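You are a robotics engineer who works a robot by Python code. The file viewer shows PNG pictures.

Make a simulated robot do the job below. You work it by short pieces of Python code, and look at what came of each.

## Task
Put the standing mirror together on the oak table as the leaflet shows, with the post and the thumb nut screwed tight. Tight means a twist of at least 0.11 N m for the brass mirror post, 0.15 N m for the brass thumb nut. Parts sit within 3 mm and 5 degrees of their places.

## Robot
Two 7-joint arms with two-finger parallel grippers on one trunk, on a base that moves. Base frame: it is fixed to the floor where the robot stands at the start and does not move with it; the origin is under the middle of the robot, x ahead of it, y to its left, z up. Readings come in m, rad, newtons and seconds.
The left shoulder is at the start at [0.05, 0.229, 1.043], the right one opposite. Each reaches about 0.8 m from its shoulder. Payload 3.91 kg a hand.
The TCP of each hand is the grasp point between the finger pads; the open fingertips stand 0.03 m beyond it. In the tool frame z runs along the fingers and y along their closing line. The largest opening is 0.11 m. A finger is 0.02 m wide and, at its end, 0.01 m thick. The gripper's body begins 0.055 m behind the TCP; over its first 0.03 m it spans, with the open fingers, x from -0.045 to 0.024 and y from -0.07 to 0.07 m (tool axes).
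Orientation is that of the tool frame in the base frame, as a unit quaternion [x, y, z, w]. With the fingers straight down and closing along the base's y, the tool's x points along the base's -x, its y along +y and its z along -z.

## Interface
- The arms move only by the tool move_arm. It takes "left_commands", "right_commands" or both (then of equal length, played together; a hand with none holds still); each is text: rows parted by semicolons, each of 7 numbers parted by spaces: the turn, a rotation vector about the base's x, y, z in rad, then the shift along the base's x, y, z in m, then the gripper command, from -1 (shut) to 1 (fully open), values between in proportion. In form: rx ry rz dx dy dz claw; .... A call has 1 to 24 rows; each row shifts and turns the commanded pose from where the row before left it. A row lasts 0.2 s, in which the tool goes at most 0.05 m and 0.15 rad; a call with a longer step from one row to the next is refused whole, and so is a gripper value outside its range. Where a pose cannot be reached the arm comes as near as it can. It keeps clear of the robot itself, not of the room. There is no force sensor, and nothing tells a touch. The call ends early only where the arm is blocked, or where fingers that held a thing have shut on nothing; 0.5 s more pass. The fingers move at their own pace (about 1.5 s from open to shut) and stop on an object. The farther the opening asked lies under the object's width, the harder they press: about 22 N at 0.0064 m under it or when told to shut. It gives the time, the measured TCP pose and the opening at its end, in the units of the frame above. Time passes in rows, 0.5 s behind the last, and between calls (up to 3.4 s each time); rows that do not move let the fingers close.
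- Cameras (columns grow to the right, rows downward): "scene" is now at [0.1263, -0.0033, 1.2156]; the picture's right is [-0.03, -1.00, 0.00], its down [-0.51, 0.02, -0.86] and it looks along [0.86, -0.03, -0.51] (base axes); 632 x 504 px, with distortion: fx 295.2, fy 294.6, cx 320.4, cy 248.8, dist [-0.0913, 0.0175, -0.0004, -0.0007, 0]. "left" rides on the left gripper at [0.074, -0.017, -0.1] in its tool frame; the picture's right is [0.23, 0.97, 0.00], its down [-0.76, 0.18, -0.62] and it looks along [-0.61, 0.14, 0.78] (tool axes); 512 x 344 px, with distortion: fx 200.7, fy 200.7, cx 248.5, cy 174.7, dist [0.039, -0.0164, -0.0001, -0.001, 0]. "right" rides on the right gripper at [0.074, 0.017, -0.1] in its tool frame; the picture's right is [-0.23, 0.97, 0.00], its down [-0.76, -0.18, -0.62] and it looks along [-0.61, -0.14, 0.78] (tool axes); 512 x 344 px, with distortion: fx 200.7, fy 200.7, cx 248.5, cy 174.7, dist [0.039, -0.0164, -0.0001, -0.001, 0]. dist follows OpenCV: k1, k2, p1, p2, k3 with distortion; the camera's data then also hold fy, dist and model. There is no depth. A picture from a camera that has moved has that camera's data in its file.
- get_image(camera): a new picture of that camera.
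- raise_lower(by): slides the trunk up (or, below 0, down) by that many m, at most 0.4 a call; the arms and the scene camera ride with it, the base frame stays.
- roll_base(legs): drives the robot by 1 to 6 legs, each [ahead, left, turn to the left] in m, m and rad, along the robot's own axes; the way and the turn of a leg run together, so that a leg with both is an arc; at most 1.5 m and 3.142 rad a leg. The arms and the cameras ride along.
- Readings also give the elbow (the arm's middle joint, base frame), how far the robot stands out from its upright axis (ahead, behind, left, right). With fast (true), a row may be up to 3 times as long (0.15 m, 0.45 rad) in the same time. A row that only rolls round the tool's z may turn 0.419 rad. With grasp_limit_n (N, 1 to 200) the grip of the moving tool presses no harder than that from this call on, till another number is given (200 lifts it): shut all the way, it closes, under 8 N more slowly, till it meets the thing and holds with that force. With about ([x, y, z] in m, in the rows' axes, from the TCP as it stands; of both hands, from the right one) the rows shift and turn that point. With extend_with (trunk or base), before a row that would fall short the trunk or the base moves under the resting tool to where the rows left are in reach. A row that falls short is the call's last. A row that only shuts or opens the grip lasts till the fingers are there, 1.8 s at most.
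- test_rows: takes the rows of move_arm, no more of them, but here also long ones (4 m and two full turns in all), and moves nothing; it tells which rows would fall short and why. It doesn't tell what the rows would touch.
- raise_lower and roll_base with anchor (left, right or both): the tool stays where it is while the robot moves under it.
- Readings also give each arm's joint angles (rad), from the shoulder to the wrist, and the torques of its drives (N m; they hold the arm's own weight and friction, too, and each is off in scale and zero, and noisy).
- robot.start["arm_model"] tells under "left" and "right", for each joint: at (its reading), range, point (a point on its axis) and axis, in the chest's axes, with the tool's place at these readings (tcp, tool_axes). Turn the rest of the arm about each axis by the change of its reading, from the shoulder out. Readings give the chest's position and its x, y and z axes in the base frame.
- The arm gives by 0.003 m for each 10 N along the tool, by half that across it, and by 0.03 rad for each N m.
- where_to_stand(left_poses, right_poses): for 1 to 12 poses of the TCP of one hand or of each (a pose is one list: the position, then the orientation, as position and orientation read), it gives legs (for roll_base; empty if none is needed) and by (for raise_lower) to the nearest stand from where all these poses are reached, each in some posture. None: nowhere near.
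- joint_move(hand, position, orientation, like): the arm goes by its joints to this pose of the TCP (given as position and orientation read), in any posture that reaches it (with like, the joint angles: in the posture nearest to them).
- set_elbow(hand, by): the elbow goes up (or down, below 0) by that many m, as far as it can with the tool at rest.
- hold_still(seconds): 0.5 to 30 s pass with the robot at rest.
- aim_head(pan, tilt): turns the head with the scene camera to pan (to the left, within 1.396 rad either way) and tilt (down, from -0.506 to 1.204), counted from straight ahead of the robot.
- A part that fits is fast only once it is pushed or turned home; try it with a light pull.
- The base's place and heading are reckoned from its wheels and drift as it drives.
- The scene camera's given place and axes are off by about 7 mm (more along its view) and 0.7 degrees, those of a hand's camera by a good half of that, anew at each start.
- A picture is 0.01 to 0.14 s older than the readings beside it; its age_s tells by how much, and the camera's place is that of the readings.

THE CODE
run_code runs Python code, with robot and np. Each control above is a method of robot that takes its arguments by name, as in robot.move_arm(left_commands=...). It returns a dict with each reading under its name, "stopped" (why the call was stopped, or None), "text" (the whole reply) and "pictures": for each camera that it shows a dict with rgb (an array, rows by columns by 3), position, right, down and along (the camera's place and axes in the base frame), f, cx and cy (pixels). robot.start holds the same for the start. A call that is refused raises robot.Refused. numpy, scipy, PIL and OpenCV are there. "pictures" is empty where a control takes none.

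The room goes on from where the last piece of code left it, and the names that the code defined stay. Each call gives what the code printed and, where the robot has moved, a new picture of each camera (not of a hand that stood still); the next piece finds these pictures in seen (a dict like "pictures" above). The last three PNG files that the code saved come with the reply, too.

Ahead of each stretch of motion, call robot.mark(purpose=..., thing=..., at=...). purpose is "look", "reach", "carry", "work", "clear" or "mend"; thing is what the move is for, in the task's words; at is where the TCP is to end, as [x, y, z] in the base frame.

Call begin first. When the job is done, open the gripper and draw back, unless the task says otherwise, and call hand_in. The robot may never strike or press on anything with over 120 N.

Request:
begin()

```text
The code runs in /workdir/runs/start0.
time_s: 0.0
left_position: [0.3778, 0.1742, 1.019]
left_orientation: [-0.001, 1.0, 0.0, 0.001]
left_finger_gap: 0.11
left_joint angles: [1.881, 0.805, -1.377, 1.965, -1.199, 1.861, -1.904]
left_joint torques: [11.66, -1.33, 5.42, -2.46, 0.04, 0.01, -0.01]
left_elbow: [0.2652, 0.4388, 1.1149]
right_position: [0.3679, -0.1939, 1.1205]
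right_orientation: [0.0, 1.0, 0.0, 0.0]
right_finger_gap: 0.1101
right_joint angles: [2.142, 0.777, -1.405, 1.773, -1.012, 2.011, -1.983]
right_joint torques: [12.47, -3.38, 5.6, -2.77, 0.06, -0.07, -0.03]
right_elbow: [0.247, -0.4313, 1.1738]
trunk travel left (down, up): [-0.263, 0.24]
robot x, y, heading: [-0.0004, -0.0022, -0.004]
stands out: [0.423, 0.295, 0.502, 0.498]
chest position: [0.0007, -0.0003, 1.0424]
chest axes: [[1.0, 0.0, 0.0], [0.0, 1.0, 0.0], [0.0, 0.0, 1.0]]
head pan, tilt: [-0.033, 0.538]
at 0 s; pictures: scene, right, left
```

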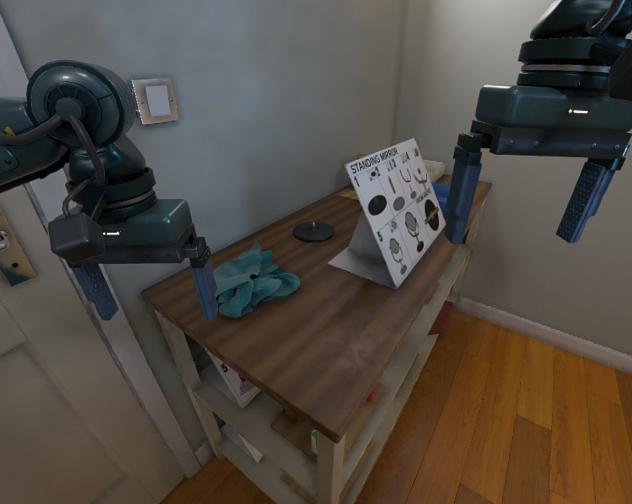

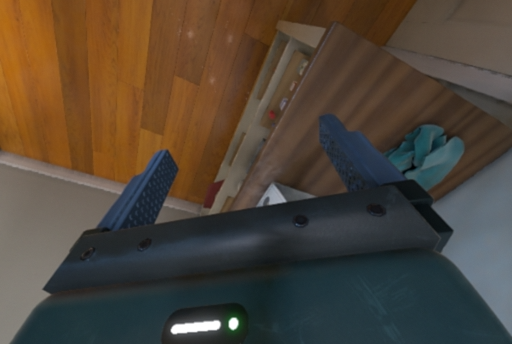

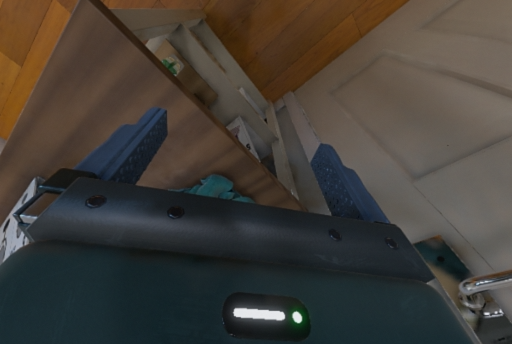

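```python
import cv2, PIL.Image as I
print(robot.start.keys())
for k,v in robot.start.items():
    if k not in('pictures','text'): print(k,v)
p=robot.start['pictures']['scene']
print({k:v for k,v in p.items() if k!='rgb'})
def crop(p,x0,y0,x1,y1,s,name):
    a=p['rgb'][y0:y1,x0:x1]
    a=cv2.resize(a,None,fx=s,fy=s,interpolation=cv2.INTER_CUBIC)
    I.fromarray(a).save(name)
crop(p,280,120,500,300,5,'a.png')
```

```text
dict_keys(['stopped', 'text', 'time_s', 'left_position', 'left_orientation', 'left_finger_gap', 'left_joint angles', 'left_joint torques', 'left_elbow', 'right_position', 'right_orientation', 'right_finger_gap', 'right_joint angles', 'right_joint torques', 'right_elbow', 'trunk travel left (down, up)', 'robot x, y, heading', 'stands out', 'chest position', 'chest axes', 'head pan, tilt', 'pictures', 'arm_model'])
stopped None
time_s 0.0
left_position [0.3778, 0.1742, 1.019]
left_orientation [-0.001, 1.0, 0.0, 0.001]
left_finger_gap 0.11
left_joint angles [1.881, 0.805, -1.377, 1.965, -1.199, 1.861, -1.904]
left_joint torques [11.66, -1.33, 5.42, -2.46, 0.04, 0.01, -0.01]
left_elbow [0.2652, 0.4388, 1.1149]
right_position [0.3679, -0.1939, 1.1205]
right_orientation [0.0, 1.0, 0.0, 0.0]
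right_finger_gap 0.1101
right_joint angles [2.142, 0.777, -1.405, 1.773, -1.012, 2.011, -1.983]
right_joint torques [12.47, -3.38, 5.6, -2.77, 0.06, -0.07, -0.03]
right_elbow [0.247, -0.4313, 1.1738]
trunk travel left (down, up) [-0.263, 0.24]
robot x, y, heading [-0.0004, -0.0022, -0.004]
stands out [0.423, 0.295, 0.502, 0.498]
chest position [0.0007, -0.0003, 1.0424]
chest axes [[1.0, 0.0, 0.0], [0.0, 1.0, 0.0], [0.0, 0.0, 1.0]]
head pan, tilt [-0.033, 0.538]
arm_model {'left': {'at': [1.88181, 0.80512, -1.37741, 1.96594, -1.19869, 1.86122, -1.90328], 'range': [[-1.15192, 2.96706], [-0.40143, 2.56563], [-2.56563, 2.56563], [0.03491, 2.51327], [-2.86234, 2.86234], [-2.00713, 2.00713], [-3.00197, 3.00197]], 'point': [[0.05, 0.1646, 0.0], [0.05, 0.229, 0.0], [0.1114, 0.296, 0.0197], [0.2668, 0.4389, 0.0737], [0.3138, 0.36, 0.1083], [0.3777, 0.1754, 0.1668], [0.3778, 0.1754, 0.1118]], 'axis': [[0.0, -1.0, 0.0], [-0.306, 0.0, 0.952], [-0.6598, -0.7209, -0.2121], [0.4322, -0.1332, -0.8919], [-0.3133, 0.9052, -0.2871], [0.9449, 0.3275, 0.0014], [-0.0015, 0.0003, 1.0]], 'slides': [False, False, False, False, False, False, False], 'tcp': [0.378, 0.1753, -0.0232], 'tool_axes': [[-1.0, -0.0011, -0.0015], [-0.0011, 1.0, -0.0003], [0.0015, -0.0003, -1.0]]}, 'right': {'at': [2.14169, 0.77702, -1.40464, 1.77238, -1.01159, 2.00992, -1.98269], 'range': [[-1.15192, 2.96706], [-0.40143, 2.56563], [-2.56563, 2.56563], [0.03491, 2.51327], [-2.86234, 2.86234], [-2.00713, 2.00713], [-3.00197, 3.00197]], 'point': [[0.05, -0.1646, 0.0], [0.05, -0.229, 0.0], [0.1058, -0.2942, 0.0358], [0.2458, -0.4323, 0.1297], [0.2943, -0.3636, 0.1801], [0.3683, -0.1944, 0.2669], [0.3683, -0.1944, 0.2119]], 'axis': [[0.0, -1.0, 0.0], [0.5403, 0.0, -0.8414], [0.5999, -0.7012, 0.3852], [-0.6305, -0.1179, 0.7672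], [0.3624, 0.8293, 0.4253], [-0.9163, 0.4004, 0.0], [0.0001, 0.0001, -1.0]], 'slides': [False, False, False, False, False, False, False], 'tcp': [0.3683, -0.1944, 0.0769], 'tool_axes': [[-1.0, 0.0001, -0.0001], [0.0001, 1.0, 0.0001], [0.0001, 0.0001, -1.0]]}}
{'position': array([ 0.1263, -0.0033,  1.2156]), 'right': array([-0.0336, -0.9994,  0.    ]), 'down': array([-0.5112,  0.0172, -0.8593]), 'along': array([ 0.8588, -0.0289, -0.5115]), 'f': 295.2, 'cx': 320.4, 'cy': 248.8, 'fy': 294.6, 'dist': array([-0.0913,  0.0175, -0.0004, -0.0007,  0.    ]), 'model': 'radial', 'age_s': 0.044}
at 0 s; pictures: a.png
```

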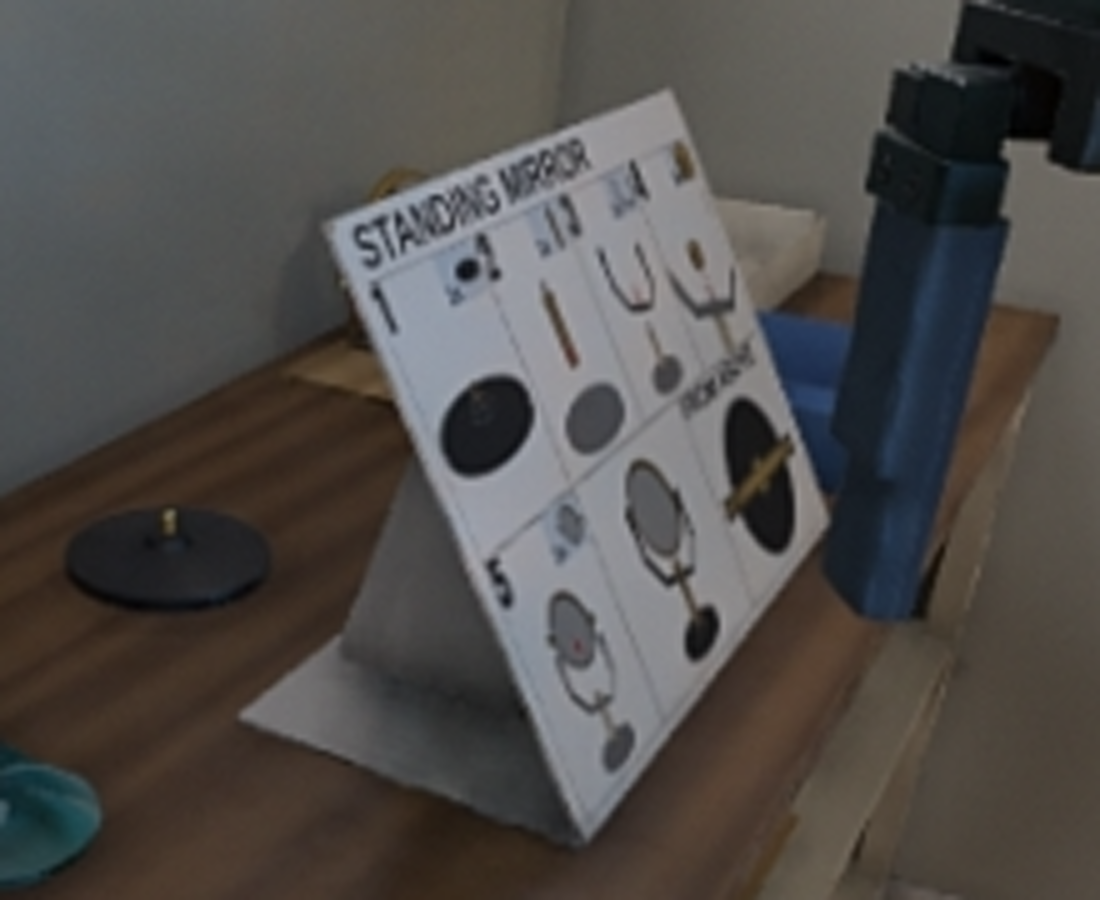

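```python
from scipy.spatial.transform import Rotation as R
np.set_printoptions(precision=4,suppress=True)
def Kof(p): return np.array([[p['f'],0,p['cx']],[0,p.get('fy',p['f']),p['cy']],[0,0,1.]])
def ray(p,u,v):
    x=cv2.undistortPointsIter(np.array([[[u,v]]],float),Kof(p),np.array(p['dist'],float),None,None,(cv2.TERM_CRITERIA_COUNT|cv2.TERM_CRITERIA_EPS,100,1e-9))[0,0] if hasattr(cv2,'undistortPointsIter') else cv2.undistortPoints(np.array([[[u,v]]],float),Kof(p),np.array(p['dist'],float))[0,0]
    d=x[0]*np.array(p['right'])+x[1]*np.array(p['down'])+np.array(p['along'])
    return np.array(p['position']),d/np.linalg.norm(d)
def onz(p,u,v,z):
    o,d=ray(p,u,v); return o+d*(z-o[2])/d[2]
def proj(p,X):
    X=np.atleast_2d(np.array(X,float))-np.array(p['position'])
    C=np.stack([X@np.array(p['right']),X@np.array(p['down']),X@np.array(p['along'])],1)
    uv,_=cv2.projectPoints(C,np.zeros(3),np.zeros(3),Kof(p),np.array(p['dist'],float))
    return uv[:,0]
def tri(obs):
    A=np.zeros((3,3));b=np.zeros(3);rs=[]
    for p,u,v in obs:
        o,d=ray(p,u,v);M=np.eye(3)-np.outer(d,d);A+=M;b+=M@o;rs.append((o,M))
    X=np.linalg.solve(A,b)
    return X,[float(np.linalg.norm(M@(X-o))) for o,M in rs]
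P=robot.start['pictures'];p=P['scene']
print(tri([(p,336,440),(P['right'],335,22)]))
print(tri([(p,141,293),(P['left'],308,212)]))
print('leg',onz(p,221,457,0))
for z in (0.72,0.75,0.78,0.8):
    print(z,[onz(p,*uv,z)[:2] for uv in [(336,440),(141,293),(492,183),(313,233),(397,289),(446,225)]])
print('wall',onz(p,460,309,0),onz(p,630,372,0),onz(p,170,495,0))
```

```text
(array([ 0.3436, -0.0318,  0.7573]), [0.003094653314631351, 0.003094653314631461])
(array([0.6059, 0.3615, 0.8263]), [0.003221816907617278, 0.0032218169076172337])
leg [0.6409 0.3542 0.    ]
0.72 [array([ 0.3585, -0.0362]), array([0.7411, 0.4595]), array([ 1.6432, -1.011 ]), array([ 1.0709, -0.0084]), array([ 0.7398, -0.23  ]), array([ 1.1225, -0.5241])]
0.75 [array([ 0.3445, -0.0342]), array([0.7039, 0.4315]), array([ 1.5514, -0.95  ]), array([ 1.0137, -0.0081]), array([ 0.7027, -0.2163]), array([ 1.0622, -0.4926])]
0.78 [array([ 0.3304, -0.0322]), array([0.6667, 0.4035]), array([ 1.4596, -0.889 ]), array([ 0.9566, -0.0078]), array([ 0.6656, -0.2026]), array([ 1.0019, -0.461 ])]
0.8 [array([ 0.321 , -0.0309]), array([0.6419, 0.3848]), array([ 1.3984, -0.8484]), array([ 0.9184, -0.0076]), array([ 0.6408, -0.1934]), array([ 0.9617, -0.44  ])]
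wall [ 1.4185 -0.9     0.    ] [ 0.8999 -1.5889  0.    ] [0.5138 0.5042 0.    ]
at 0 s; pictures: none, as the robot has not moved
```

```python
robot.mark(purpose="look",thing="floor in front of the oak table",at=robot.start['right_position'])
r=robot.aim_head(pan=-1.2,tilt=0.65)
print(r['text'])
```

```text
time_s: 1.8
left_position: [0.3778, 0.1742, 1.019]
left_orientation: [-0.001, 1.0, 0.0, 0.001]
left_finger_gap: 0.11
left_joint angles: [1.881, 0.805, -1.377, 1.965, -1.199, 1.861, -1.904]
left_joint torques: [11.55, -1.18, 5.48, -2.63, 0.03, 0.01, 0.02]
left_elbow: [0.2652, 0.4388, 1.1149]
right_position: [0.3679, -0.1939, 1.1204]
right_orientation: [0.0, 1.0, 0.0, 0.0]
right_finger_gap: 0.1101
right_joint angles: [2.142, 0.777, -1.405, 1.773, -1.012, 2.011, -1.983]
right_joint torques: [12.24, -3.44, 5.56, -2.88, 0.06, -0.06, -0.02]
right_elbow: [0.247, -0.4313, 1.1738]
trunk travel left (down, up): [-0.263, 0.24]
robot x, y, heading: [-0.0004, -0.0022, -0.004]
stands out: [0.423, 0.295, 0.502, 0.498]
chest position: [0.0007, -0.0003, 1.0424]
chest axes: [[1.0, 0.0, 0.0], [0.0, 1.0, 0.0], [0.0, 0.0, 1.0]]
head pan, tilt: [-1.199, 0.651]
at 2 s; pictures: scene
```

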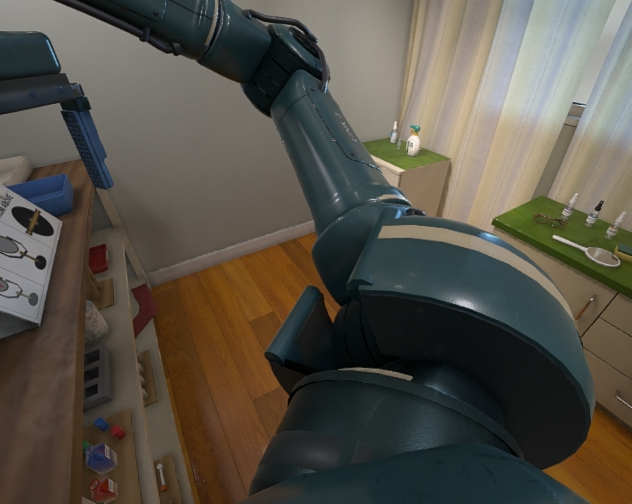

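```python
p=seen['scene']
U=np.array([0.794,-0.608,0]);N=np.array([0.608,0.794,0])
def un(X): return np.array([X@U,X@N,X[2]])
for uv,z in [((598,402),0),((630,424),0),((495,220),0.8),((630,290),0.8),((495,220),0.7),((404,169),0.7),((450,158),.7),((152,288),0),((312,233),0),((80,500),.8),((92,190),.8)]:
    print(uv,z,un(onz(p,*uv,z)))
```

```text
(598, 402) 0 [-0.077  -1.3019  0.    ]
(630, 424) 0 [-0.1934 -1.3136  0.    ]
(495, 220) 0.8 [ 0.4225 -0.7775  0.8   ]
(630, 290) 0.8 [ 0.102  -0.7833  0.8   ]
(495, 220) 0.7 [ 0.5015 -0.962   0.7   ]
(404, 169) 0.7 [ 0.9816 -1.0041  0.7   ]
(450, 158) 0.7 [ 0.9736 -1.3144  0.7   ]
(152, 288) 0 [1.6449 0.1921 0.    ]
(312, 233) 0 [ 1.6507 -0.9003  0.    ]
(80, 500) 0.8 [0.2985 0.166  0.8   ]
(92, 190) 0.8 [1.2268 0.1722 0.8   ]
at 2 s; pictures: none, as the robot has not moved
```

```python
def leg(dx,dy,th):
    if abs(th)<1e-6: return [dx,dy,0.]
    V=np.array([[np.sin(th),-(1-np.cos(th))],[1-np.cos(th),np.sin(th)]])/th
    a=np.linalg.solve(V,[dx,dy]); return [float(a[0]),float(a[1]),float(th)]
w=0.25*U-0.28*N
e=1.03*U-0.28*N
robot.mark(purpose="reach",thing="mirror parts on the oak table",at=list(e+0.368*N+0.194*U+[0,0,1.12]))
r=robot.roll_base(legs=[leg(w[0],w[1],0.921),[0,-0.78,0]])
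print(r['text'])
r=robot.aim_head(pan=0,tilt=0.6)
```

```text
time_s: 12.3
left_position: [0.7369, -0.4202, 1.0201]
left_orientation: [-0.46, 0.888, 0.001, 0.001]
left_finger_gap: 0.11
left_joint angles: [1.881, 0.805, -1.377, 1.965, -1.199, 1.861, -1.902]
left_joint torques: [11.49, -1.1, 5.6, -2.37, 0.05, -0.01, 0.02]
left_elbow: [0.4584, -0.3572, 1.1135]
right_position: [1.0326, -0.6427, 1.1186]
right_orientation: [-0.459, 0.888, 0.0, 0.0]
right_finger_gap: 0.1101
right_joint angles: [2.142, 0.777, -1.405, 1.773, -1.012, 2.011, -1.983]
right_joint torques: [12.38, -3.2, 5.49, -2.76, 0.06, -0.06, 0.02]
right_elbow: [1.1592, -0.8804, 1.1731]
trunk travel left (down, up): [-0.263, 0.24]
robot x, y, heading: [0.6637, -0.8287, 0.951]
stands out: [0.423, 0.295, 0.503, 0.498]
chest position: [0.6614, -0.8286, 1.0436]
chest axes: [[0.5785, 0.8157, 0.0], [-0.8157, 0.5785, -0.0004], [-0.0003, 0.0002, 1.0]]
head pan, tilt: [-1.199, 0.651]
at 14 s; pictures: scene, right, left
```

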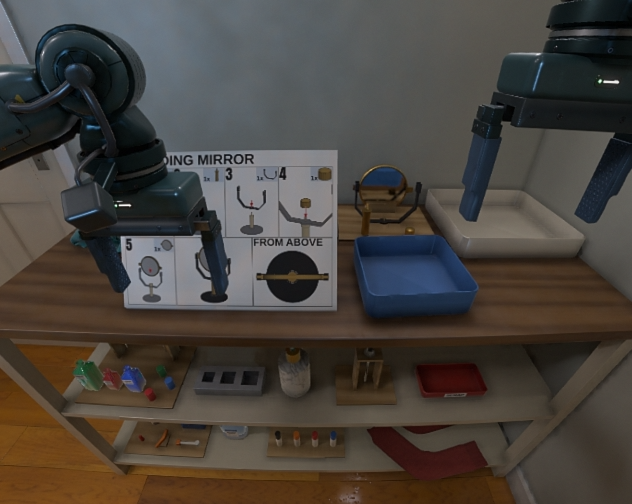

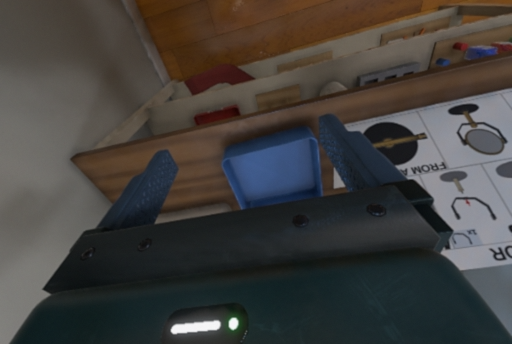

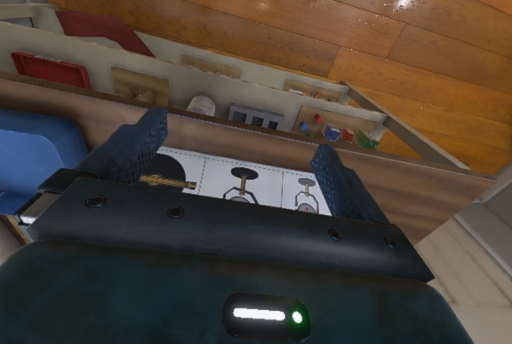

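```python
def grab(cam,n=6):
    ps=[robot.get_image(camera=cam)['pictures'][cam] for i in range(n)]
    p=dict(ps[-1]); p['rgb']=np.clip(np.mean([q['rgb'].astype(float) for q in ps],0)+.5,0,255).astype(np.uint8); return p
def crop(p,x0,y0,x1,y1,s,name,gam=0.75,pts=None,grid=0):
    a=p['rgb'][y0:y1,x0:x1]
    a=(255*(a/255.)**gam).astype(np.uint8)
    a=cv2.resize(a,None,fx=s,fy=s,interpolation=cv2.INTER_CUBIC)
    if grid:
        for x in range((x0//grid+1)*grid,x1,grid):
            X=int((x-x0+.5)*s); cv2.line(a,(X,0),(X,8),(255,255,0),1); cv2.putText(a,str(x),(X-12,20),0,0.4,(255,255,0),1)
        for y in range((y0//grid+1)*grid,y1,grid):
            Y=int((y-y0+.5)*s); cv2.line(a,(0,Y),(8,Y),(255,255,0),1); cv2.putText(a,str(y),(10,Y+4),0,0.4,(255,255,0),1)
    if pts is not None:
        for u,v in pts:
            if abs(u)<1e4 and abs(v)<1e4: cv2.circle(a,(int((u-x0+.5)*s),int((v-y0+.5)*s)),1,(255,0,0),-1)
    I.fromarray(a).save(name)
S1=grab('scene');R1=grab('right',3);L1=grab('left',3)
print(robot.get_image(camera='scene')['text'])
crop(S1,115,145,345,315,5,'a.png')
crop(S1,335,155,445,250,10,'b.png',grid=10)
crop(R1,330,85,512,275,5,'c.png')
```

```text
taken
at 14 s; pictures: a.png, b.png, c.png
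```

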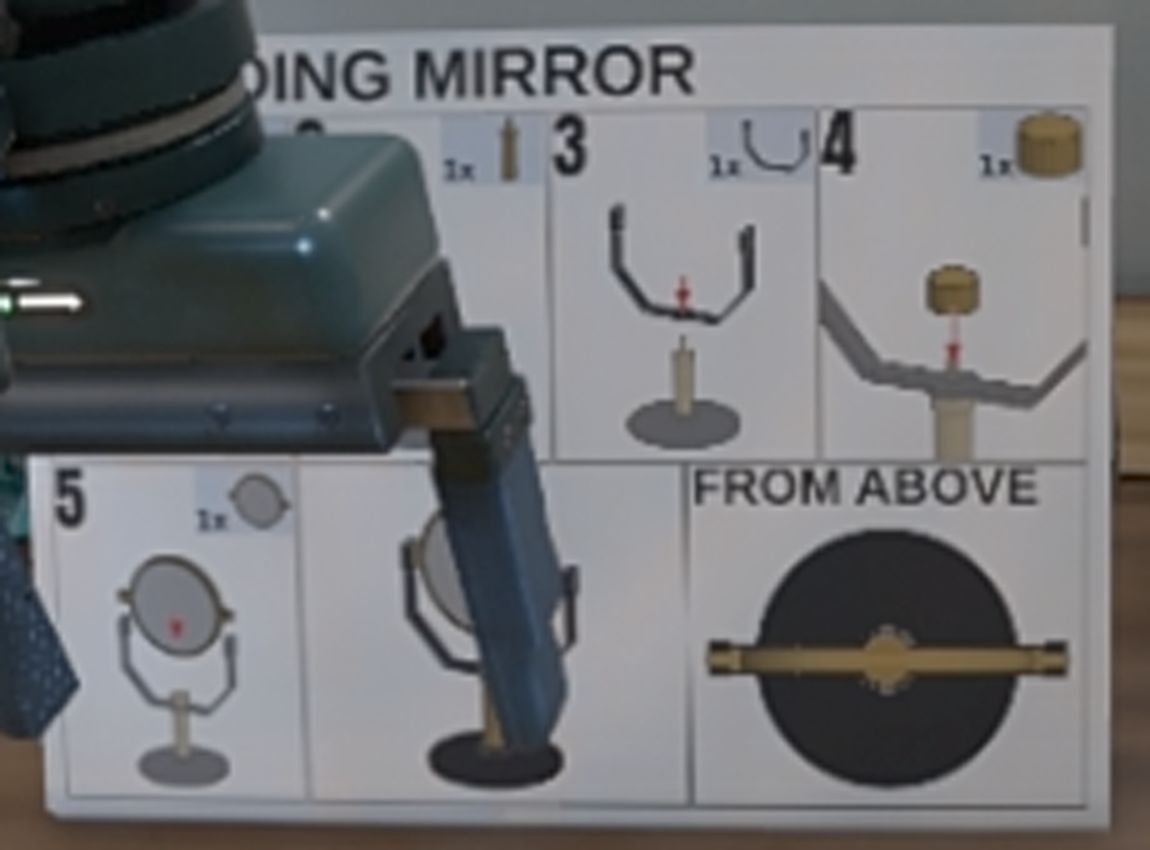

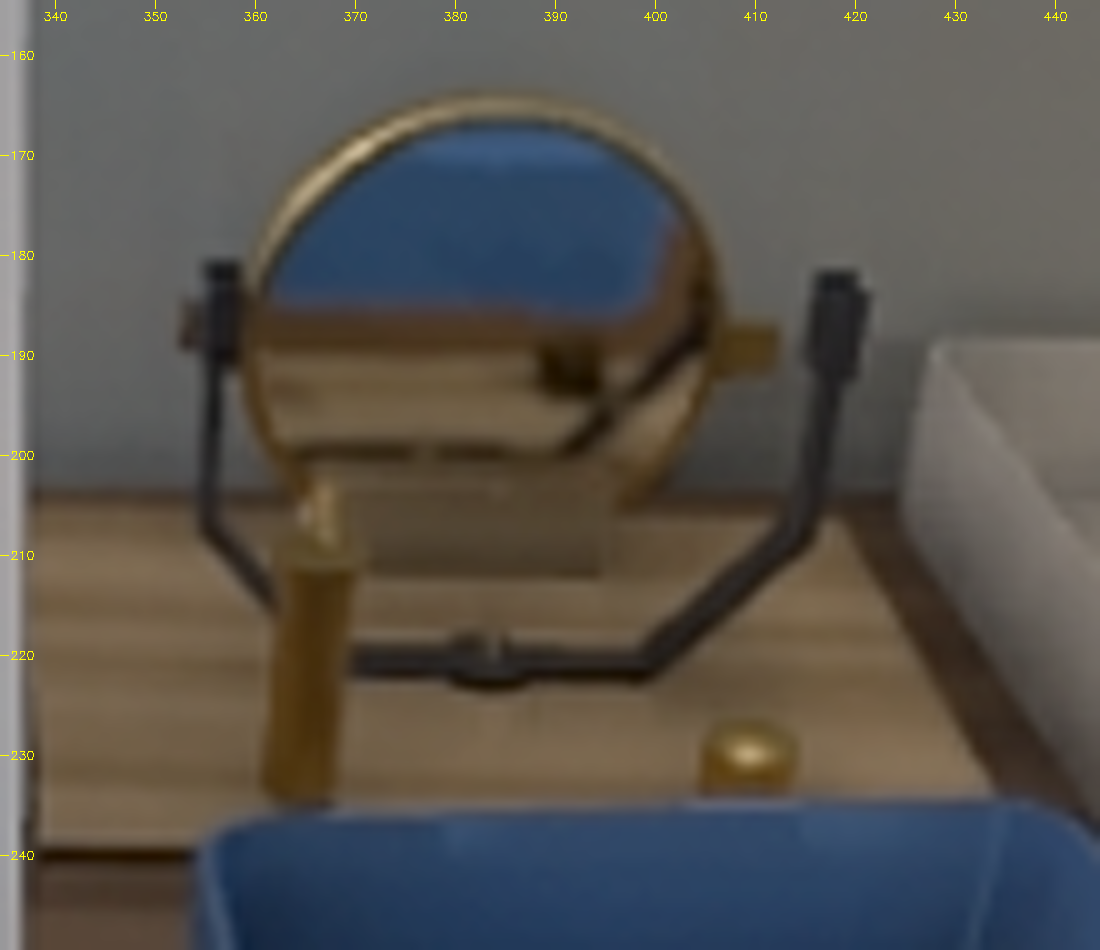

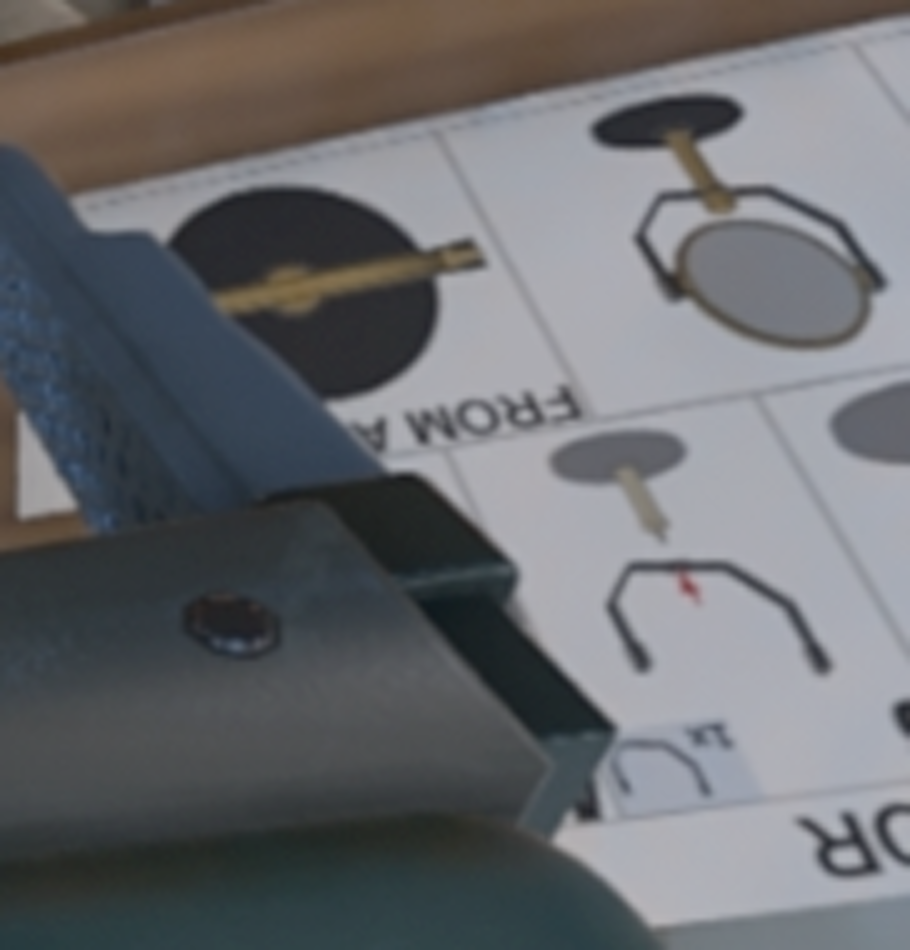

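```python
print(r['text'])
print('leaflet BR',tri([(S1,336.6,310.5),(R1,333,188.5)]))
print('leaflet BR?',tri([(S1,336.6,310.5),(R1,335,127)]))
crop(R1,200,80,380,230,5,'c.png',grid=10)
crop(L1,130,130,330,230,5,'b.png',grid=10)
print('grid', tri([(S1,252,305.5),(R1,417,111),(L1,206.5,157)]))
print('grid', tri([(S1,177,304.5),(R1,500.5,93),(L1,283,170)]))
print('grid', tri([(S1,225.3,236.8),(R1,481,163.5)]))
for z in (0.79,0.8,0.81):
    print(z,[un(onz(S1,*uv,z))[:2] for uv in [(10,331),(620,334),(336.6,310.5),(124.5,308),(380,204)]])
print(un(onz(S1,113,475,0)),un(onz(S1,503,477,0)))
```

```text
time_s: 14.1
left_position: [0.7372, -0.4204, 1.0202]
left_orientation: [-0.46, 0.888, 0.001, 0.001]
left_finger_gap: 0.11
left_joint angles: [1.881, 0.805, -1.377, 1.965, -1.199, 1.861, -1.904]
left_joint torques: [11.26, -1.49, 5.44, -2.53, 0.07, 0.02, 0.03]
left_elbow: [0.4584, -0.3572, 1.1135]
right_position: [1.0329, -0.6429, 1.1185]
right_orientation: [-0.459, 0.888, 0.0, 0.0]
right_finger_gap: 0.1101
right_joint angles: [2.142, 0.777, -1.405, 1.773, -1.012, 2.011, -1.983]
right_joint torques: [12.38, -2.81, 5.3, -2.76, 0.02, -0.09, -0.05]
right_elbow: [1.1592, -0.8804, 1.1731]
trunk travel left (down, up): [-0.263, 0.24]
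robot x, y, heading: [0.6637, -0.8287, 0.951]
stands out: [0.423, 0.295, 0.502, 0.498]
chest position: [0.6617, -0.8288, 1.0436]
chest axes: [[0.5785, 0.8157, 0.0], [-0.8157, 0.5785, 0.0], [0.0, 0.0, 1.0]]
head pan, tilt: [0.0, 0.6]
leaflet BR (array([ 1.0564, -0.3471,  0.7953]), [0.07436558794389873, 0.07436558794389864])
leaflet BR? (array([ 1.0002, -0.4048,  0.7754]), [0.0032169977143626663, 0.003216997714362829])
grid (array([ 0.8633, -0.318 ,  0.7955]), [0.0025757768592666484, 0.0021285648590203517, 0.001964637165906723])
grid (array([ 0.7374, -0.2315,  0.7958]), [0.0005223466522899644, 0.0018624020979620146, 0.002220644134435678])
grid (array([ 0.8596, -0.2335,  0.9131]), [0.002172904675236827, 0.0021729046752368367])
0.79 [array([0.4201, 0.1787]), array([1.5796, 0.2138]), array([1.0416, 0.2691]), array([0.6173, 0.2541]), array([1.1872, 0.7443])]
0.8 [array([0.4345, 0.1713]), array([1.5664, 0.2055]), array([1.0412, 0.2596]), array([0.627 , 0.2449]), array([1.1833, 0.7234])]
0.81 [array([0.449 , 0.1639]), array([1.5531, 0.1972]), array([1.0408, 0.25  ]), array([0.6367, 0.2357]), array([1.1794, 0.7025])]
[0.2745 0.1746 0.    ] [1.66  0.222 0.   ]
at 14 s; pictures: c.png, b.png
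```

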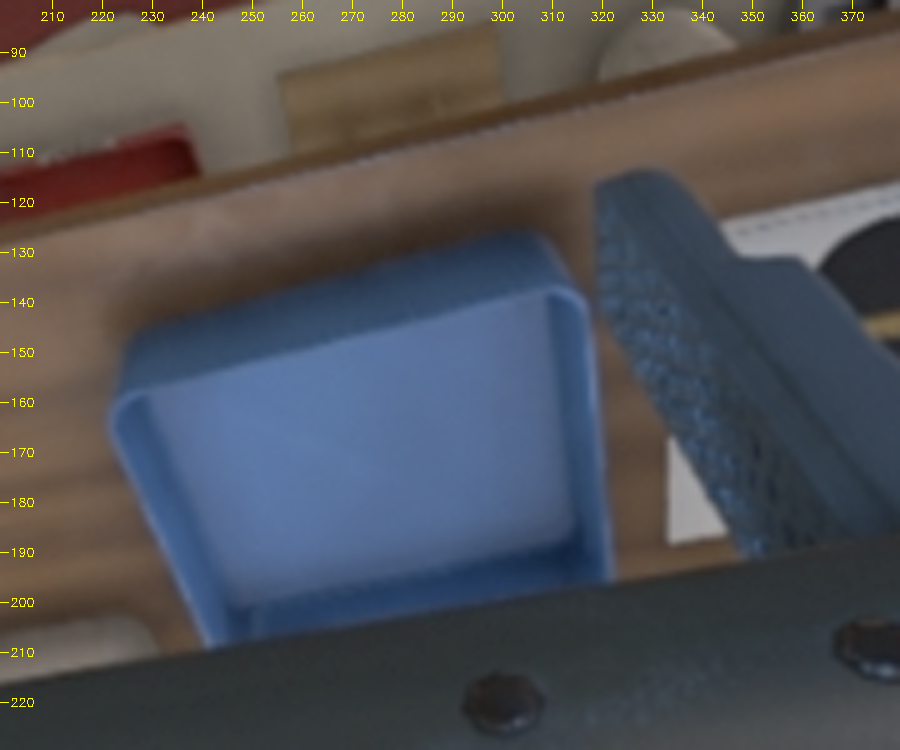

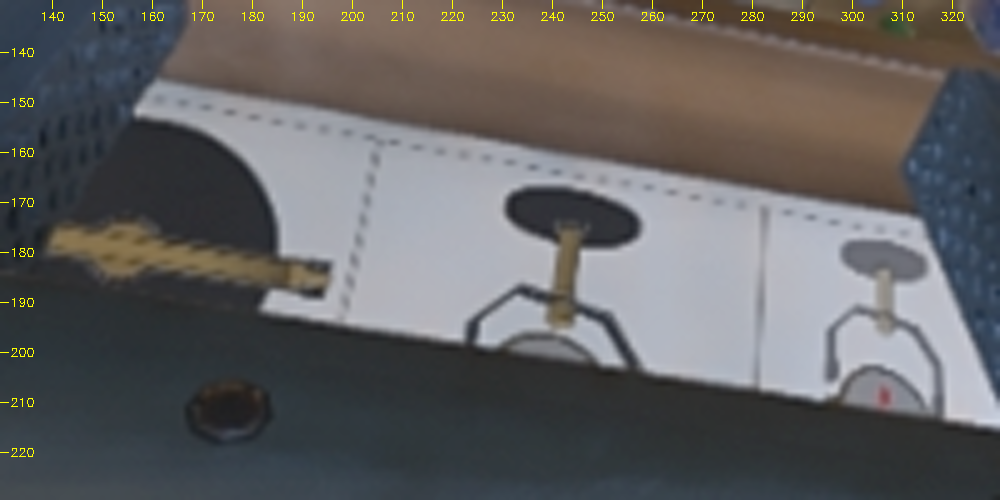

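```python
HD=0.950
RW=R.from_rotvec([0,0,HD]).as_matrix(); OW=np.array([0.6617,-0.8288,0])
def toW(X): return RW.T@(np.array(X,float)-OW)
def toB(X): return RW@np.array(X,float)+OW
def pW(p):
    q=dict(p); q['position']=toW(p['position'])
    for k in('right','down','along'): q[k]=RW.T@np.array(p[k])
    return q
s1=pW(S1); s0=pW(robot.start['pictures']['scene'])
zt=0.785
def onx(p,u,v,x):
    o,d=ray(p,u,v); return o+d*(x-o[0])/d[0]
print('cam',s1['position'])
for n,uv,z in [('edge',(316,338),zt),('leafBR',(336.6,310.5),zt),('leafBL',(124.5,308),zt),('back',(380,204),zt),('board front',(345,240.5),zt),('board backR',(419,206),zt+.006),('post',(364.2,233.5),zt+.006),('nut',(409,234),zt+.006),('yoke',(383.5,221.5),zt+.008),('mirror blk',(382,212),zt+.006),('bin far L',(354,237),zt+.06),('bin far R',(443,235),zt+.06),('bin near L',(368,296),zt+.06),('white',(462,257),zt),('white',(425,207),zt)]:
    print(n,onz(s1,*uv,z))
print('foot',onz(s0,313.5,231,zt+.01),onz(s0,293,231,zt+.01),onz(s0,334,231,zt+.01))
print('leaf s0',onz(s0,397,289,zt),onz(s0,446,225,zt),onz(s0,328,263,zt))
print('leaf top R',tri([(s0,413.5,137.5),(s1,337.5,150)]))
print('board s0',onz(s0,337,195,zt+.006))
xp=onz(s1,364.2,233.5,zt+.006)[0]
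print('post top',onx(s1,366.5,209.5,xp),onx(s1,366.8,203.5,xp),onx(s1,362.8,211,xp),onx(s1,370.2,211,xp))
xy=onz(s1,383.5,221.5,zt+.008)[0]
print('yoke',onx(s1,356.7,182,xy),onx(s1,418.3,183,xy),onx(s1,415,207,xy),onx(s1,399,221,xy))
xm=onz(s1,382,212,zt+.006)[0]+.015
print('mirror',onx(s1,384,164,xm),onx(s1,358,188,xm),onx(s1,407.5,189,xm),onx(s1,412.3,189.5,xm))
```

```text
cam [0.1234 0.0005 1.2094]
edge [0.4621 0.0094 0.785 ]
leafBR [ 0.529  -0.0298  0.785 ]
leafBL [0.5278 0.3998 0.785 ]
back [ 1.0047 -0.1928  0.785 ]
board front [ 0.7819 -0.0625  0.785 ]
board backR [ 0.98   -0.3153  0.791 ]
post [ 0.808  -0.1163  0.791 ]
nut [ 0.8062 -0.2392  0.791 ]
yoke [ 0.8719 -0.1801  0.793 ]
mirror blk [ 0.9357 -0.1869  0.791 ]
bin far L [ 0.7039 -0.0755  0.845 ]
bin far R [ 0.7143 -0.29    0.845 ]
bin near L [ 0.5067 -0.0828  0.845 ]
white [ 0.7074 -0.351   0.785 ]
white [ 0.9853 -0.3379  0.785 ]
foot [0.8292 0.2493 0.795 ] [0.8822 0.2845 0.795 ] [0.7763 0.214  0.795 ]
leaf s0 [0.5099 0.3675 0.785 ] [ 0.4955 -0.0516  0.785 ] [0.7034 0.3635 0.785 ]
leaf top R (array([ 0.6432, -0.0274,  1.0593]), [0.003783048306929444, 0.003783048306929598])
board s0 [ 0.9368 -0.0732  0.791 ]
post top [ 0.808  -0.1163  0.8638] [ 0.808  -0.1156  0.8809] [ 0.808  -0.107   0.8594] [ 0.808  -0.1263  0.8595]
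yoke [ 0.8719 -0.094   0.9135] [ 0.8719 -0.2611  0.9125] [ 0.8719 -0.2645  0.8405] [ 0.8719 -0.2253  0.795 ]
mirror [ 0.9507 -0.1789  0.9377] [ 0.9507 -0.1091  0.8633] [ 0.9507 -0.259   0.8616] [ 0.9507 -0.2739  0.8602]
at 14 s; pictures: none, as the robot has not moved
```

```python
robot.mark(purpose="look",thing="gap between the base and the oak table",at=r['right_position'])
r=robot.aim_head(pan=0,tilt=1.2)
S2=grab('scene',3); s2=pW(S2)
print(s2['position'])
```

```text
[0.0873 0.0003 1.162 ]
at 15 s; pictures: scene
```

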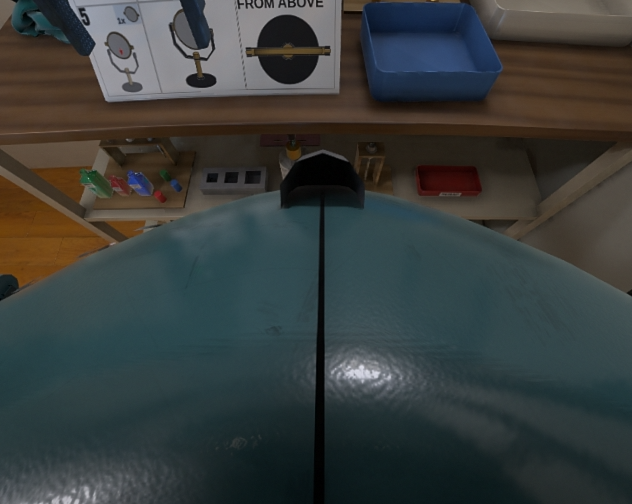

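```python
l1=pW(L1);r1=pW(R1)
for uv in [(0,0),(128,0),(256,0),(384,0),(511,0)]:
    print(uv,onz(l1,*uv,0.2),onz(r1,*uv,0.2))
RD=np.diag([-1.,1,-1])
def Rz(a): return R.from_rotvec([0,0,a]).as_matrix()
def Ry(a): return R.from_rotvec([0,a,0]).as_matrix()
def Rx(a): return R.from_rotvec([a,0,0]).as_matrix()
def poseB(p,Rm): return [float(x) for x in list(toB(p))+list(R.from_matrix(RW@Rm).as_quat())]
for n,h,p,Rm in [('post','right',[0.808,-0.116,0.86],RD),('mirror','right',[0.95,-0.18,0.93],Rz(np.pi/2)@RD),('mirror','left',[0.95,-0.18,0.93],Rz(np.pi/2)@RD),('foot','left',[0.85,0.28,0.83],RD),('foot','right',[0.85,0.28,0.83],RD)]:
    try:
        o=robot.where_to_stand(**{h+'_poses':[poseB(p,Rm)]}); print(n,h,o['text'])
    except Exception as ex: print(n,ex)
```

```text
(0, 0) [ 0.4684 -0.6822  0.2   ] [ 0.0432 -1.0961  0.2   ]
(128, 0) [ 0.3726 -0.2469  0.2   ] [ 0.1618 -0.6166  0.2   ]
(256, 0) [0.2695 0.1777 0.2   ] [ 0.2679 -0.1441  0.2   ]
(384, 0) [0.1693 0.6029 0.2   ] [0.3774 0.328  0.2   ]
(511, 0) [0.0522 1.0368 0.2   ] [0.4742 0.8173 0.2   ]
post right legs: [[0.15, 0.075, 0.0], [0.0, 0.0, 0.524]]
by: 0.0
mirror right legs: [[0.15, -0.075, 0.0], [0.0, 0.0, 1.047]]
by: 0.1
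mirror left legs: [[0.15, -0.075, 0.0], [0.0, 0.0, -1.571]]
by: 0.0
foot left legs: [[0.15, 0.15, 0.0], [0.0, 0.0, -1.047]]
by: 0.0
foot right legs: [[0.15, 0.225, 0.0], [0.0, 0.0, 1.047]]
by: 0.0
at 15 s; pictures: scene
```

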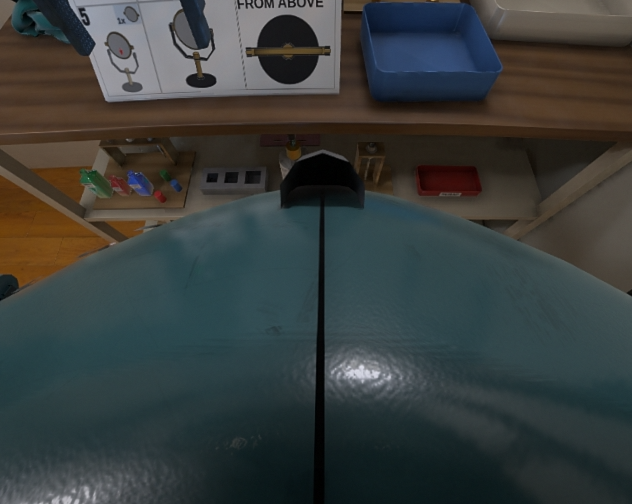

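```python
from scipy.optimize import least_squares
AM=robot.start['arm_model']
def fk(h,q):
    m=AM[h];Rm=np.eye(3);t=np.zeros(3);pts=[];axs=[]
    for i in range(7):
        a=np.array(m['axis'][i]);a=a/np.linalg.norm(a);p=np.array(m['point'][i])
        pts.append(Rm@p+t);axs.append(Rm@a)
        Ri=R.from_rotvec(a*(q[i]-m['at'][i])).as_matrix()
        t=t+Rm@(p-Ri@p);Rm=Rm@Ri
    return Rm@np.array(m['tcp'])+t,Rm@np.array(m['tool_axes']).T,np.array(pts),np.array(axs)
def fkW(h,q,st):
    p,Rm,pts,_=fk(h,q);C=Rz(st[3]);o=np.array(st[:3])
    return C@p+o,C@Rm,pts@C.T+o
def ik(h,p,Rm,st,q0,ez=None,w=0.002):
    rg=np.array(AM[h]['range']);q0=np.clip(q0,rg[:,0]+1e-3,rg[:,1]-1e-3)
    def f(q):
        a,b,pts=fkW(h,q,st)
        e=[a-p,0.2*R.from_matrix(b@Rm.T).as_rotvec(),w*(q-q0)]
        if ez is not None: e.append([0.05*(pts[3][2]-ez)])
        return np.concatenate(e)
    s=least_squares(f,q0,bounds=(rg[:,0],rg[:,1]))
    return s.x,np.linalg.norm(s.fun[:6]),fkW(h,s.x,st)[2]
o=robot.test_rows(left_commands="0 0 0 0.05 0.05 0.1 1")
print(o.keys());print(o['text'])
qL=np.array(r['left_joint angles']);qR=np.array(r['right_joint angles'])
for hd in (-50,-65):
  print('heading',hd)
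  for n,p,yaw,by,bz in [('foot',[0.85,0.28,0.835],-60,0.2,1.26),('work',[0.58,-0.42,0.835],-60,-0.15,1.2),('post',[0.808,-0.116,0.86],-60,-0.15,1.2),('nut',[0.806,-0.239,0.825],-60,-0.15,1.2),('yoke',[0.872,-0.18,0.825],-90,-0.15,1.2),('mirror',[0.95,-0.184,0.93],-90,-0.15,1.2),('mirror up',[0.95,-0.184,1.08],-90,-0.15,1.2),('work hi',[0.58,-0.42,1.1],-90,-0.15,1.2)]:
    q,e,pts=ik('left',np.array(p),Rz(np.radians(yaw))@RD,[0.15,by,bz,np.radians(hd)],qL)
    print(n,q.round(2),round(e,4),'elbow',pts[3].round(3))
print('right end',onz(s1,629,305,zt),onz(s1,580,254,zt),'wall floor',onz(s1,512,475,0.08),onz(s1,530,500,0.08))
print('bin',tri([(s1,477,289),(s2,501,69),(r1,222.5,162)]),tri([(s1,368,294),(s2,375,73),(r1,314,138)]))
print('body',onx(s1,191,233,0.378-0.024),onx(s1,208,233,0.378-0.01),onx(s1,511,126,0.368-0.024),onx(s1,494,120,0.368+0.024), toW(r['left_position']),toW(r['right_position']))
```

```text
dict_keys(['stopped', 'text', 'every row is in reach', 'pictures'])
every row is in reach
heading -50
foot [ 1.62  1.2  -2.53  1.35 -1.57  0.64 -3.  ] 0.0466 elbow [0.655 0.398 1.249]
work [ 1.31  0.57 -1.76  1.5  -1.78  1.24 -2.33] 0.0 elbow [ 0.642 -0.144  1.127]
post [ 1.93  1.31 -2.53  1.57 -1.58  0.96 -3.  ] 0.0248 elbow [0.643 0.08  1.217]
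nut [ 1.37  1.02 -1.89  1.28 -1.57  1.06 -3.  ] 0.0114 elbow [ 0.664 -0.011  1.159]
yoke [ 1.73  1.02 -2.57  1.44 -1.85  0.65 -3.  ] 0.0859 elbow [ 0.666 -0.005  1.211]
mirror [ 1.94  1.04 -2.57  1.39 -1.85  0.79 -3.  ] 0.1274 elbow [0.662 0.005 1.243]
mirror up [ 2.31  1.07 -2.57  1.49 -1.73  1.13 -3.  ] 0.1515 elbow [0.644 0.033 1.294]
work hi [ 1.72  0.63 -1.49  1.63 -1.44  1.73 -2.83] 0.0 elbow [ 0.652 -0.132  1.239]
heading -65
foot [-0.34  1.67 -0.71  1.45 -1.59  0.51 -3.  ] 0.046 elbow [0.668 0.364 1.271]
work [ 1.29  0.97 -1.77  1.77 -1.83  1.18 -2.19] 0.0 elbow [ 0.678 -0.161  1.143]
post [ 0.54  1.8  -1.28  1.71 -1.58  0.82 -3.  ] 0.0273 elbow [0.647 0.05  1.248]
nut [ 1.3   1.44 -1.88  1.46 -1.57  0.99 -3.  ] 0.0068 elbow [ 0.678 -0.019  1.178]
yoke [ 1.78  1.46 -2.57  1.53 -2.    0.75 -3.  ] 0.0869 elbow [ 0.677 -0.012  1.193]
mirror [-0.78  2.3  -0.61  1.55 -1.57  0.03 -3.  ] 0.1106 elbow [ 0.658 -0.135  1.33 ]
mirror up [-0.4   2.5  -0.79  1.74 -1.57  0.11 -3.  ] 0.1427 elbow [ 0.602 -0.113  1.416]
work hi [ 1.72  1.04 -1.47  1.89 -1.42  1.77 -2.71] 0.0 elbow [ 0.685 -0.145  1.228]
right end [ 0.5305 -0.6611  0.785 ] [ 0.72   -0.6875  0.785 ] wall floor [ 0.4388 -0.6366  0.08  ] [ 0.3676 -0.661   0.08  ]
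bin (array([ 0.5367, -0.2983,  0.8391]), [0.004828575636667075, 0.0033660483232545867, 0.0036978215677729008]) (array([ 0.5302, -0.0878,  0.8287]), [0.0008149153082969561, 0.0008126133392685826, 0.0006220804333380316])
body [0.354  0.1216 1.0689] [0.368  0.1117 1.0603] [ 0.344  -0.1386  1.1679] [ 0.392  -0.1514  1.1633] [0.3761 0.1761 1.0202] [ 0.3671 -0.1938  1.1186]
at 15 s; pictures: scene
```

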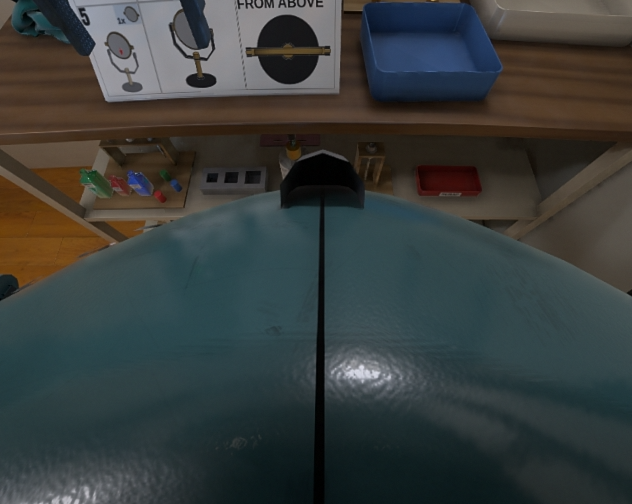

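```python
for hd in (-50,-60):
  print('heading',hd)
  for n,p,yaw,by,bz in [('foot',[0.85,0.28,0.835],45,0.2,1.26),('work',[0.58,-0.43,0.835],45,-0.15,1.2),('post',[0.808,-0.116,0.86],90,-0.15,1.2),('nut',[0.806,-0.239,0.825],90,-0.15,1.2),('yoke',[0.872,-0.18,0.825],90,-0.15,1.2),('mirror',[0.95,-0.184,0.93],90,-0.15,1.2),('mirror up',[0.95,-0.184,1.08],90,-0.15,1.2),('work hi',[0.58,-0.43,1.1],45,-0.15,1.2)]:
    q,e,pts=ik('left',np.array(p),Rz(np.radians(yaw))@RD,[0.15,by,bz,np.radians(hd)],qL)
    print(n,q.round(2),round(e,4),'elbow',pts[3].round(3),'sh',pts[1].round(3))
  for n,p,yaw,pit in [('side',[0.45,-0.42,0.90],0,70),('side',[0.42,-0.42,0.95],0,60),('hold',[0.58,-0.43,0.85],0,75),('press',[0.52,-0.43,0.82],0,40)]:
   for roll in (0,np.pi):
    q0=qR.copy(); q0[6]=-1.5 if roll==0 else 1
    q,e,pts=ik('right',np.array(p),Rz(np.radians(yaw))@Ry(-np.radians(pit))@RD@Rz(roll),[0.15,-0.15,1.2,np.radians(hd)],q0)
    print(n,roll,q.round(2),round(e,4),'elbow',pts[3].round(3),'sh',pts[1].round(3))
```

```text
heading -50
foot [ 1.1   1.23 -1.78  1.06 -1.37  0.93 -1.71] 0.0 elbow [0.645 0.411 1.201] sh [0.358 0.309 1.26 ]
work [ 1.24  0.55 -1.64  1.46 -1.83  1.3  -0.53] 0.0 elbow [ 0.635 -0.147  1.109] sh [ 0.358 -0.041  1.2  ]
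post [ 1.34  1.38 -1.79  1.46 -1.57  1.13 -0.61] 0.0001 elbow [0.636 0.095 1.178] sh [ 0.358 -0.041  1.2  ]
nut [ 1.25  1.02 -1.7   1.21 -1.59  1.14 -0.49] 0.0001 elbow [ 0.661 -0.008  1.141] sh [ 0.358 -0.041  1.2  ]
yoke [ 1.24  1.02 -1.7   0.92 -1.46  1.14 -0.81] 0.0 elbow [ 0.66  -0.006  1.139] sh [ 0.358 -0.041  1.2  ]
mirror [ 1.41  0.7  -1.62  0.15 -1.44  1.42 -1.26] 0.0024 elbow [ 0.658 -0.11   1.16 ] sh [ 0.358 -0.041  1.2  ]
mirror up [ 1.72  0.71 -1.69  0.17 -1.53  1.68 -1.25] 0.0016 elbow [ 0.659 -0.108  1.236] sh [ 0.358 -0.041  1.2  ]
work hi [ 1.79  0.6  -1.59  1.58 -1.39  1.67 -0.49] 0.0 elbow [ 0.647 -0.139  1.257] sh [ 0.358 -0.041  1.2  ]
side 0 [ 0.19  0.37 -0.88  1.99 -2.86  0.6  -3.  ] 0.0071 elbow [-0.023 -0.451  0.913] sh [ 0.007 -0.336  1.2  ]
side 3.141592653589793 [ 0.09  0.28 -0.79  2.   -2.86  0.63 -0.  ] 0.0002 elbow [-0.022 -0.414  0.901] sh [ 0.007 -0.336  1.2  ]
side 0 [ 0.39  0.47 -0.98  2.23 -2.86  0.99 -2.76] 0.0008 elbow [-0.013 -0.507  0.941] sh [ 0.007 -0.336  1.2  ]
side 3.141592653589793 [ 0.38  0.46 -0.98  2.23 -2.86  0.99  0.38] 0.0006 elbow [-0.013 -0.504  0.94 ] sh [ 0.007 -0.336  1.2  ]
hold 0 [ 0.44  0.06 -0.99  1.34 -2.86  0.25 -3.  ] 0.0058 elbow [ 0.097 -0.446  0.924] sh [ 0.007 -0.336  1.2  ]
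hold 3.141592653589793 [ 0.39  0.02 -0.92  1.35 -2.86  0.27  0.04] 0.0002 elbow [ 0.096 -0.427  0.917] sh [ 0.007 -0.336  1.2  ]
press 0 [ 1.23  0.16 -1.94  1.54 -2.58  0.68 -2.08] 0.0001 elbow [ 0.168 -0.578  1.091] sh [ 0.007 -0.336  1.2  ]
press 3.141592653589793 [ 1.12  0.2  -1.79  1.54 -2.58  0.75  0.9 ] 0.0001 elbow [ 0.151 -0.573  1.061] sh [ 0.007 -0.336  1.2  ]
heading -60
foot [ 1.12  1.47 -1.96  1.16 -1.21  0.79 -1.75] 0.0 elbow [0.66  0.388 1.231] sh [0.373 0.271 1.26 ]
work [ 1.21  0.81 -1.63  1.65 -1.86  1.28 -0.42] 0.0001 elbow [ 0.663 -0.156  1.118] sh [ 0.373 -0.079  1.2  ]
post [ 1.41  1.66 -1.92  1.56 -1.55  1.07 -0.63] 0.0001 elbow [0.637 0.085 1.195] sh [ 0.373 -0.079  1.2  ]
nut [ 1.26  1.3  -1.8   1.37 -1.55  1.04 -0.45] 0.0001 elbow [ 0.675 -0.014  1.165] sh [ 0.373 -0.079  1.2  ]
yoke [ 1.24  1.31 -1.81  1.1  -1.37  1.04 -0.79] 0.0 elbow [ 0.674 -0.01   1.164] sh [ 0.373 -0.079  1.2  ]
mirror [ 1.41  1.17 -1.66  0.64 -1.41  1.37 -1.07] 0.0 elbow [ 0.682 -0.059  1.175] sh [ 0.373 -0.079  1.2  ]
mirror up [ 1.78  1.18 -1.63  0.66 -1.63  1.72 -1.05] 0.0 elbow [ 0.682 -0.055  1.227] sh [ 0.373 -0.079  1.2  ]
work hi [ 1.79  0.87 -1.58  1.77 -1.4   1.7  -0.4 ] 0.0 elbow [ 0.673 -0.147  1.247] sh [ 0.373 -0.079  1.2  ]
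side 0 [ 0.36  0.28 -1.08  1.87 -2.86  0.57 -2.96] 0.0003 elbow [-0.025 -0.442  0.92 ] sh [-0.023 -0.308  1.2  ]
side 3.141592653589793 [ 0.36  0.28 -1.08  1.87 -2.86  0.57  0.19] 0.0002 elbow [-0.025 -0.442  0.92 ] sh [-0.023 -0.308  1.2  ]
side 0 [ 0.92  0.44 -1.51  2.1  -2.86  0.82 -2.34] 0.0002 elbow [-0.007 -0.565  1.027] sh [-0.023 -0.308  1.2  ]
side 3.141592653589793 [ 0.92  0.44 -1.5   2.1  -2.86  0.82  0.8 ] 0.0002 elbow [-0.007 -0.565  1.027] sh [-0.023 -0.308  1.2  ]
hold 0 [ 0.56 -0.08 -1.18  1.17 -2.86  0.18 -2.93] 0.0002 elbow [ 0.099 -0.432  0.943] sh [-0.023 -0.308  1.2  ]
hold 3.141592653589793 [ 0.53 -0.09 -1.15  1.17 -2.77  0.19  0.08] 0.0002 elbow [ 0.099 -0.426  0.94 ] sh [-0.023 -0.308  1.2  ]
press 0 [ 1.25 -0.05 -1.97  1.37 -2.42  0.59 -2.25] 0.0001 elbow [ 0.15  -0.543  1.094] sh [-0.023 -0.308  1.2  ]
press 3.141592653589793 [ 1.14 -0.01 -1.83  1.37 -2.44  0.67  0.74] 0.0001 elbow [ 0.136 -0.538  1.065] sh [-0.023 -0.308  1.2  ]
at 15 s; pictures: none, as the robot has not moved
```

```python
for n,h,p,Rm in [('a','left',[0.99,0.0,1.1],Rz(1)@RD),('b','left',[1.06,0.0,1.1],Rz(1)@RD),('c','left',[1.2,0.0,1.1],Rz(1)@RD)]:
    try:
        o=robot.where_to_stand(**{h+'_poses':[poseB(p,Rm)]}); print(n,h,o['text'])
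    except Exception as ex: print(n,ex)
for x in (0.75,0.82,0.9):
    o=robot.where_to_stand(left_poses=[poseB([x,0.2,1.1],RD)],right_poses=[poseB([x,-0.2,1.1],RD)]);print(x,o['text'])
print(onz(s1,113,475,0),onz(s1,503,477,0),[onz(s1,440,478,z) for z in (0.05,0.1,0.15)],[onz(s1,300,474,z) for z in (0.05,0.1,0.15)])
crop(S1,90,400,560,504,2.5,'a.png')
```

```text
a left legs: None
by: None
b left legs: None
by: None
c left legs: None
by: None
0.75 legs: [[0.15, 0.0, 0.0]]
by: 0.2
0.82 legs: None
by: None
0.9 legs: None
by: None
[0.4548 0.7403 0.    ] [ 0.4568 -0.6459  0.    ] [array([ 0.4505, -0.4009,  0.05  ]), array([ 0.4364, -0.3836,  0.1   ]), array([ 0.4223, -0.3663,  0.15  ])] [array([0.47, 0.07, 0.05]), array([0.4551, 0.067 , 0.1   ]), array([0.4401, 0.064 , 0.15  ])]
at 15 s; pictures: scene, a.png
```

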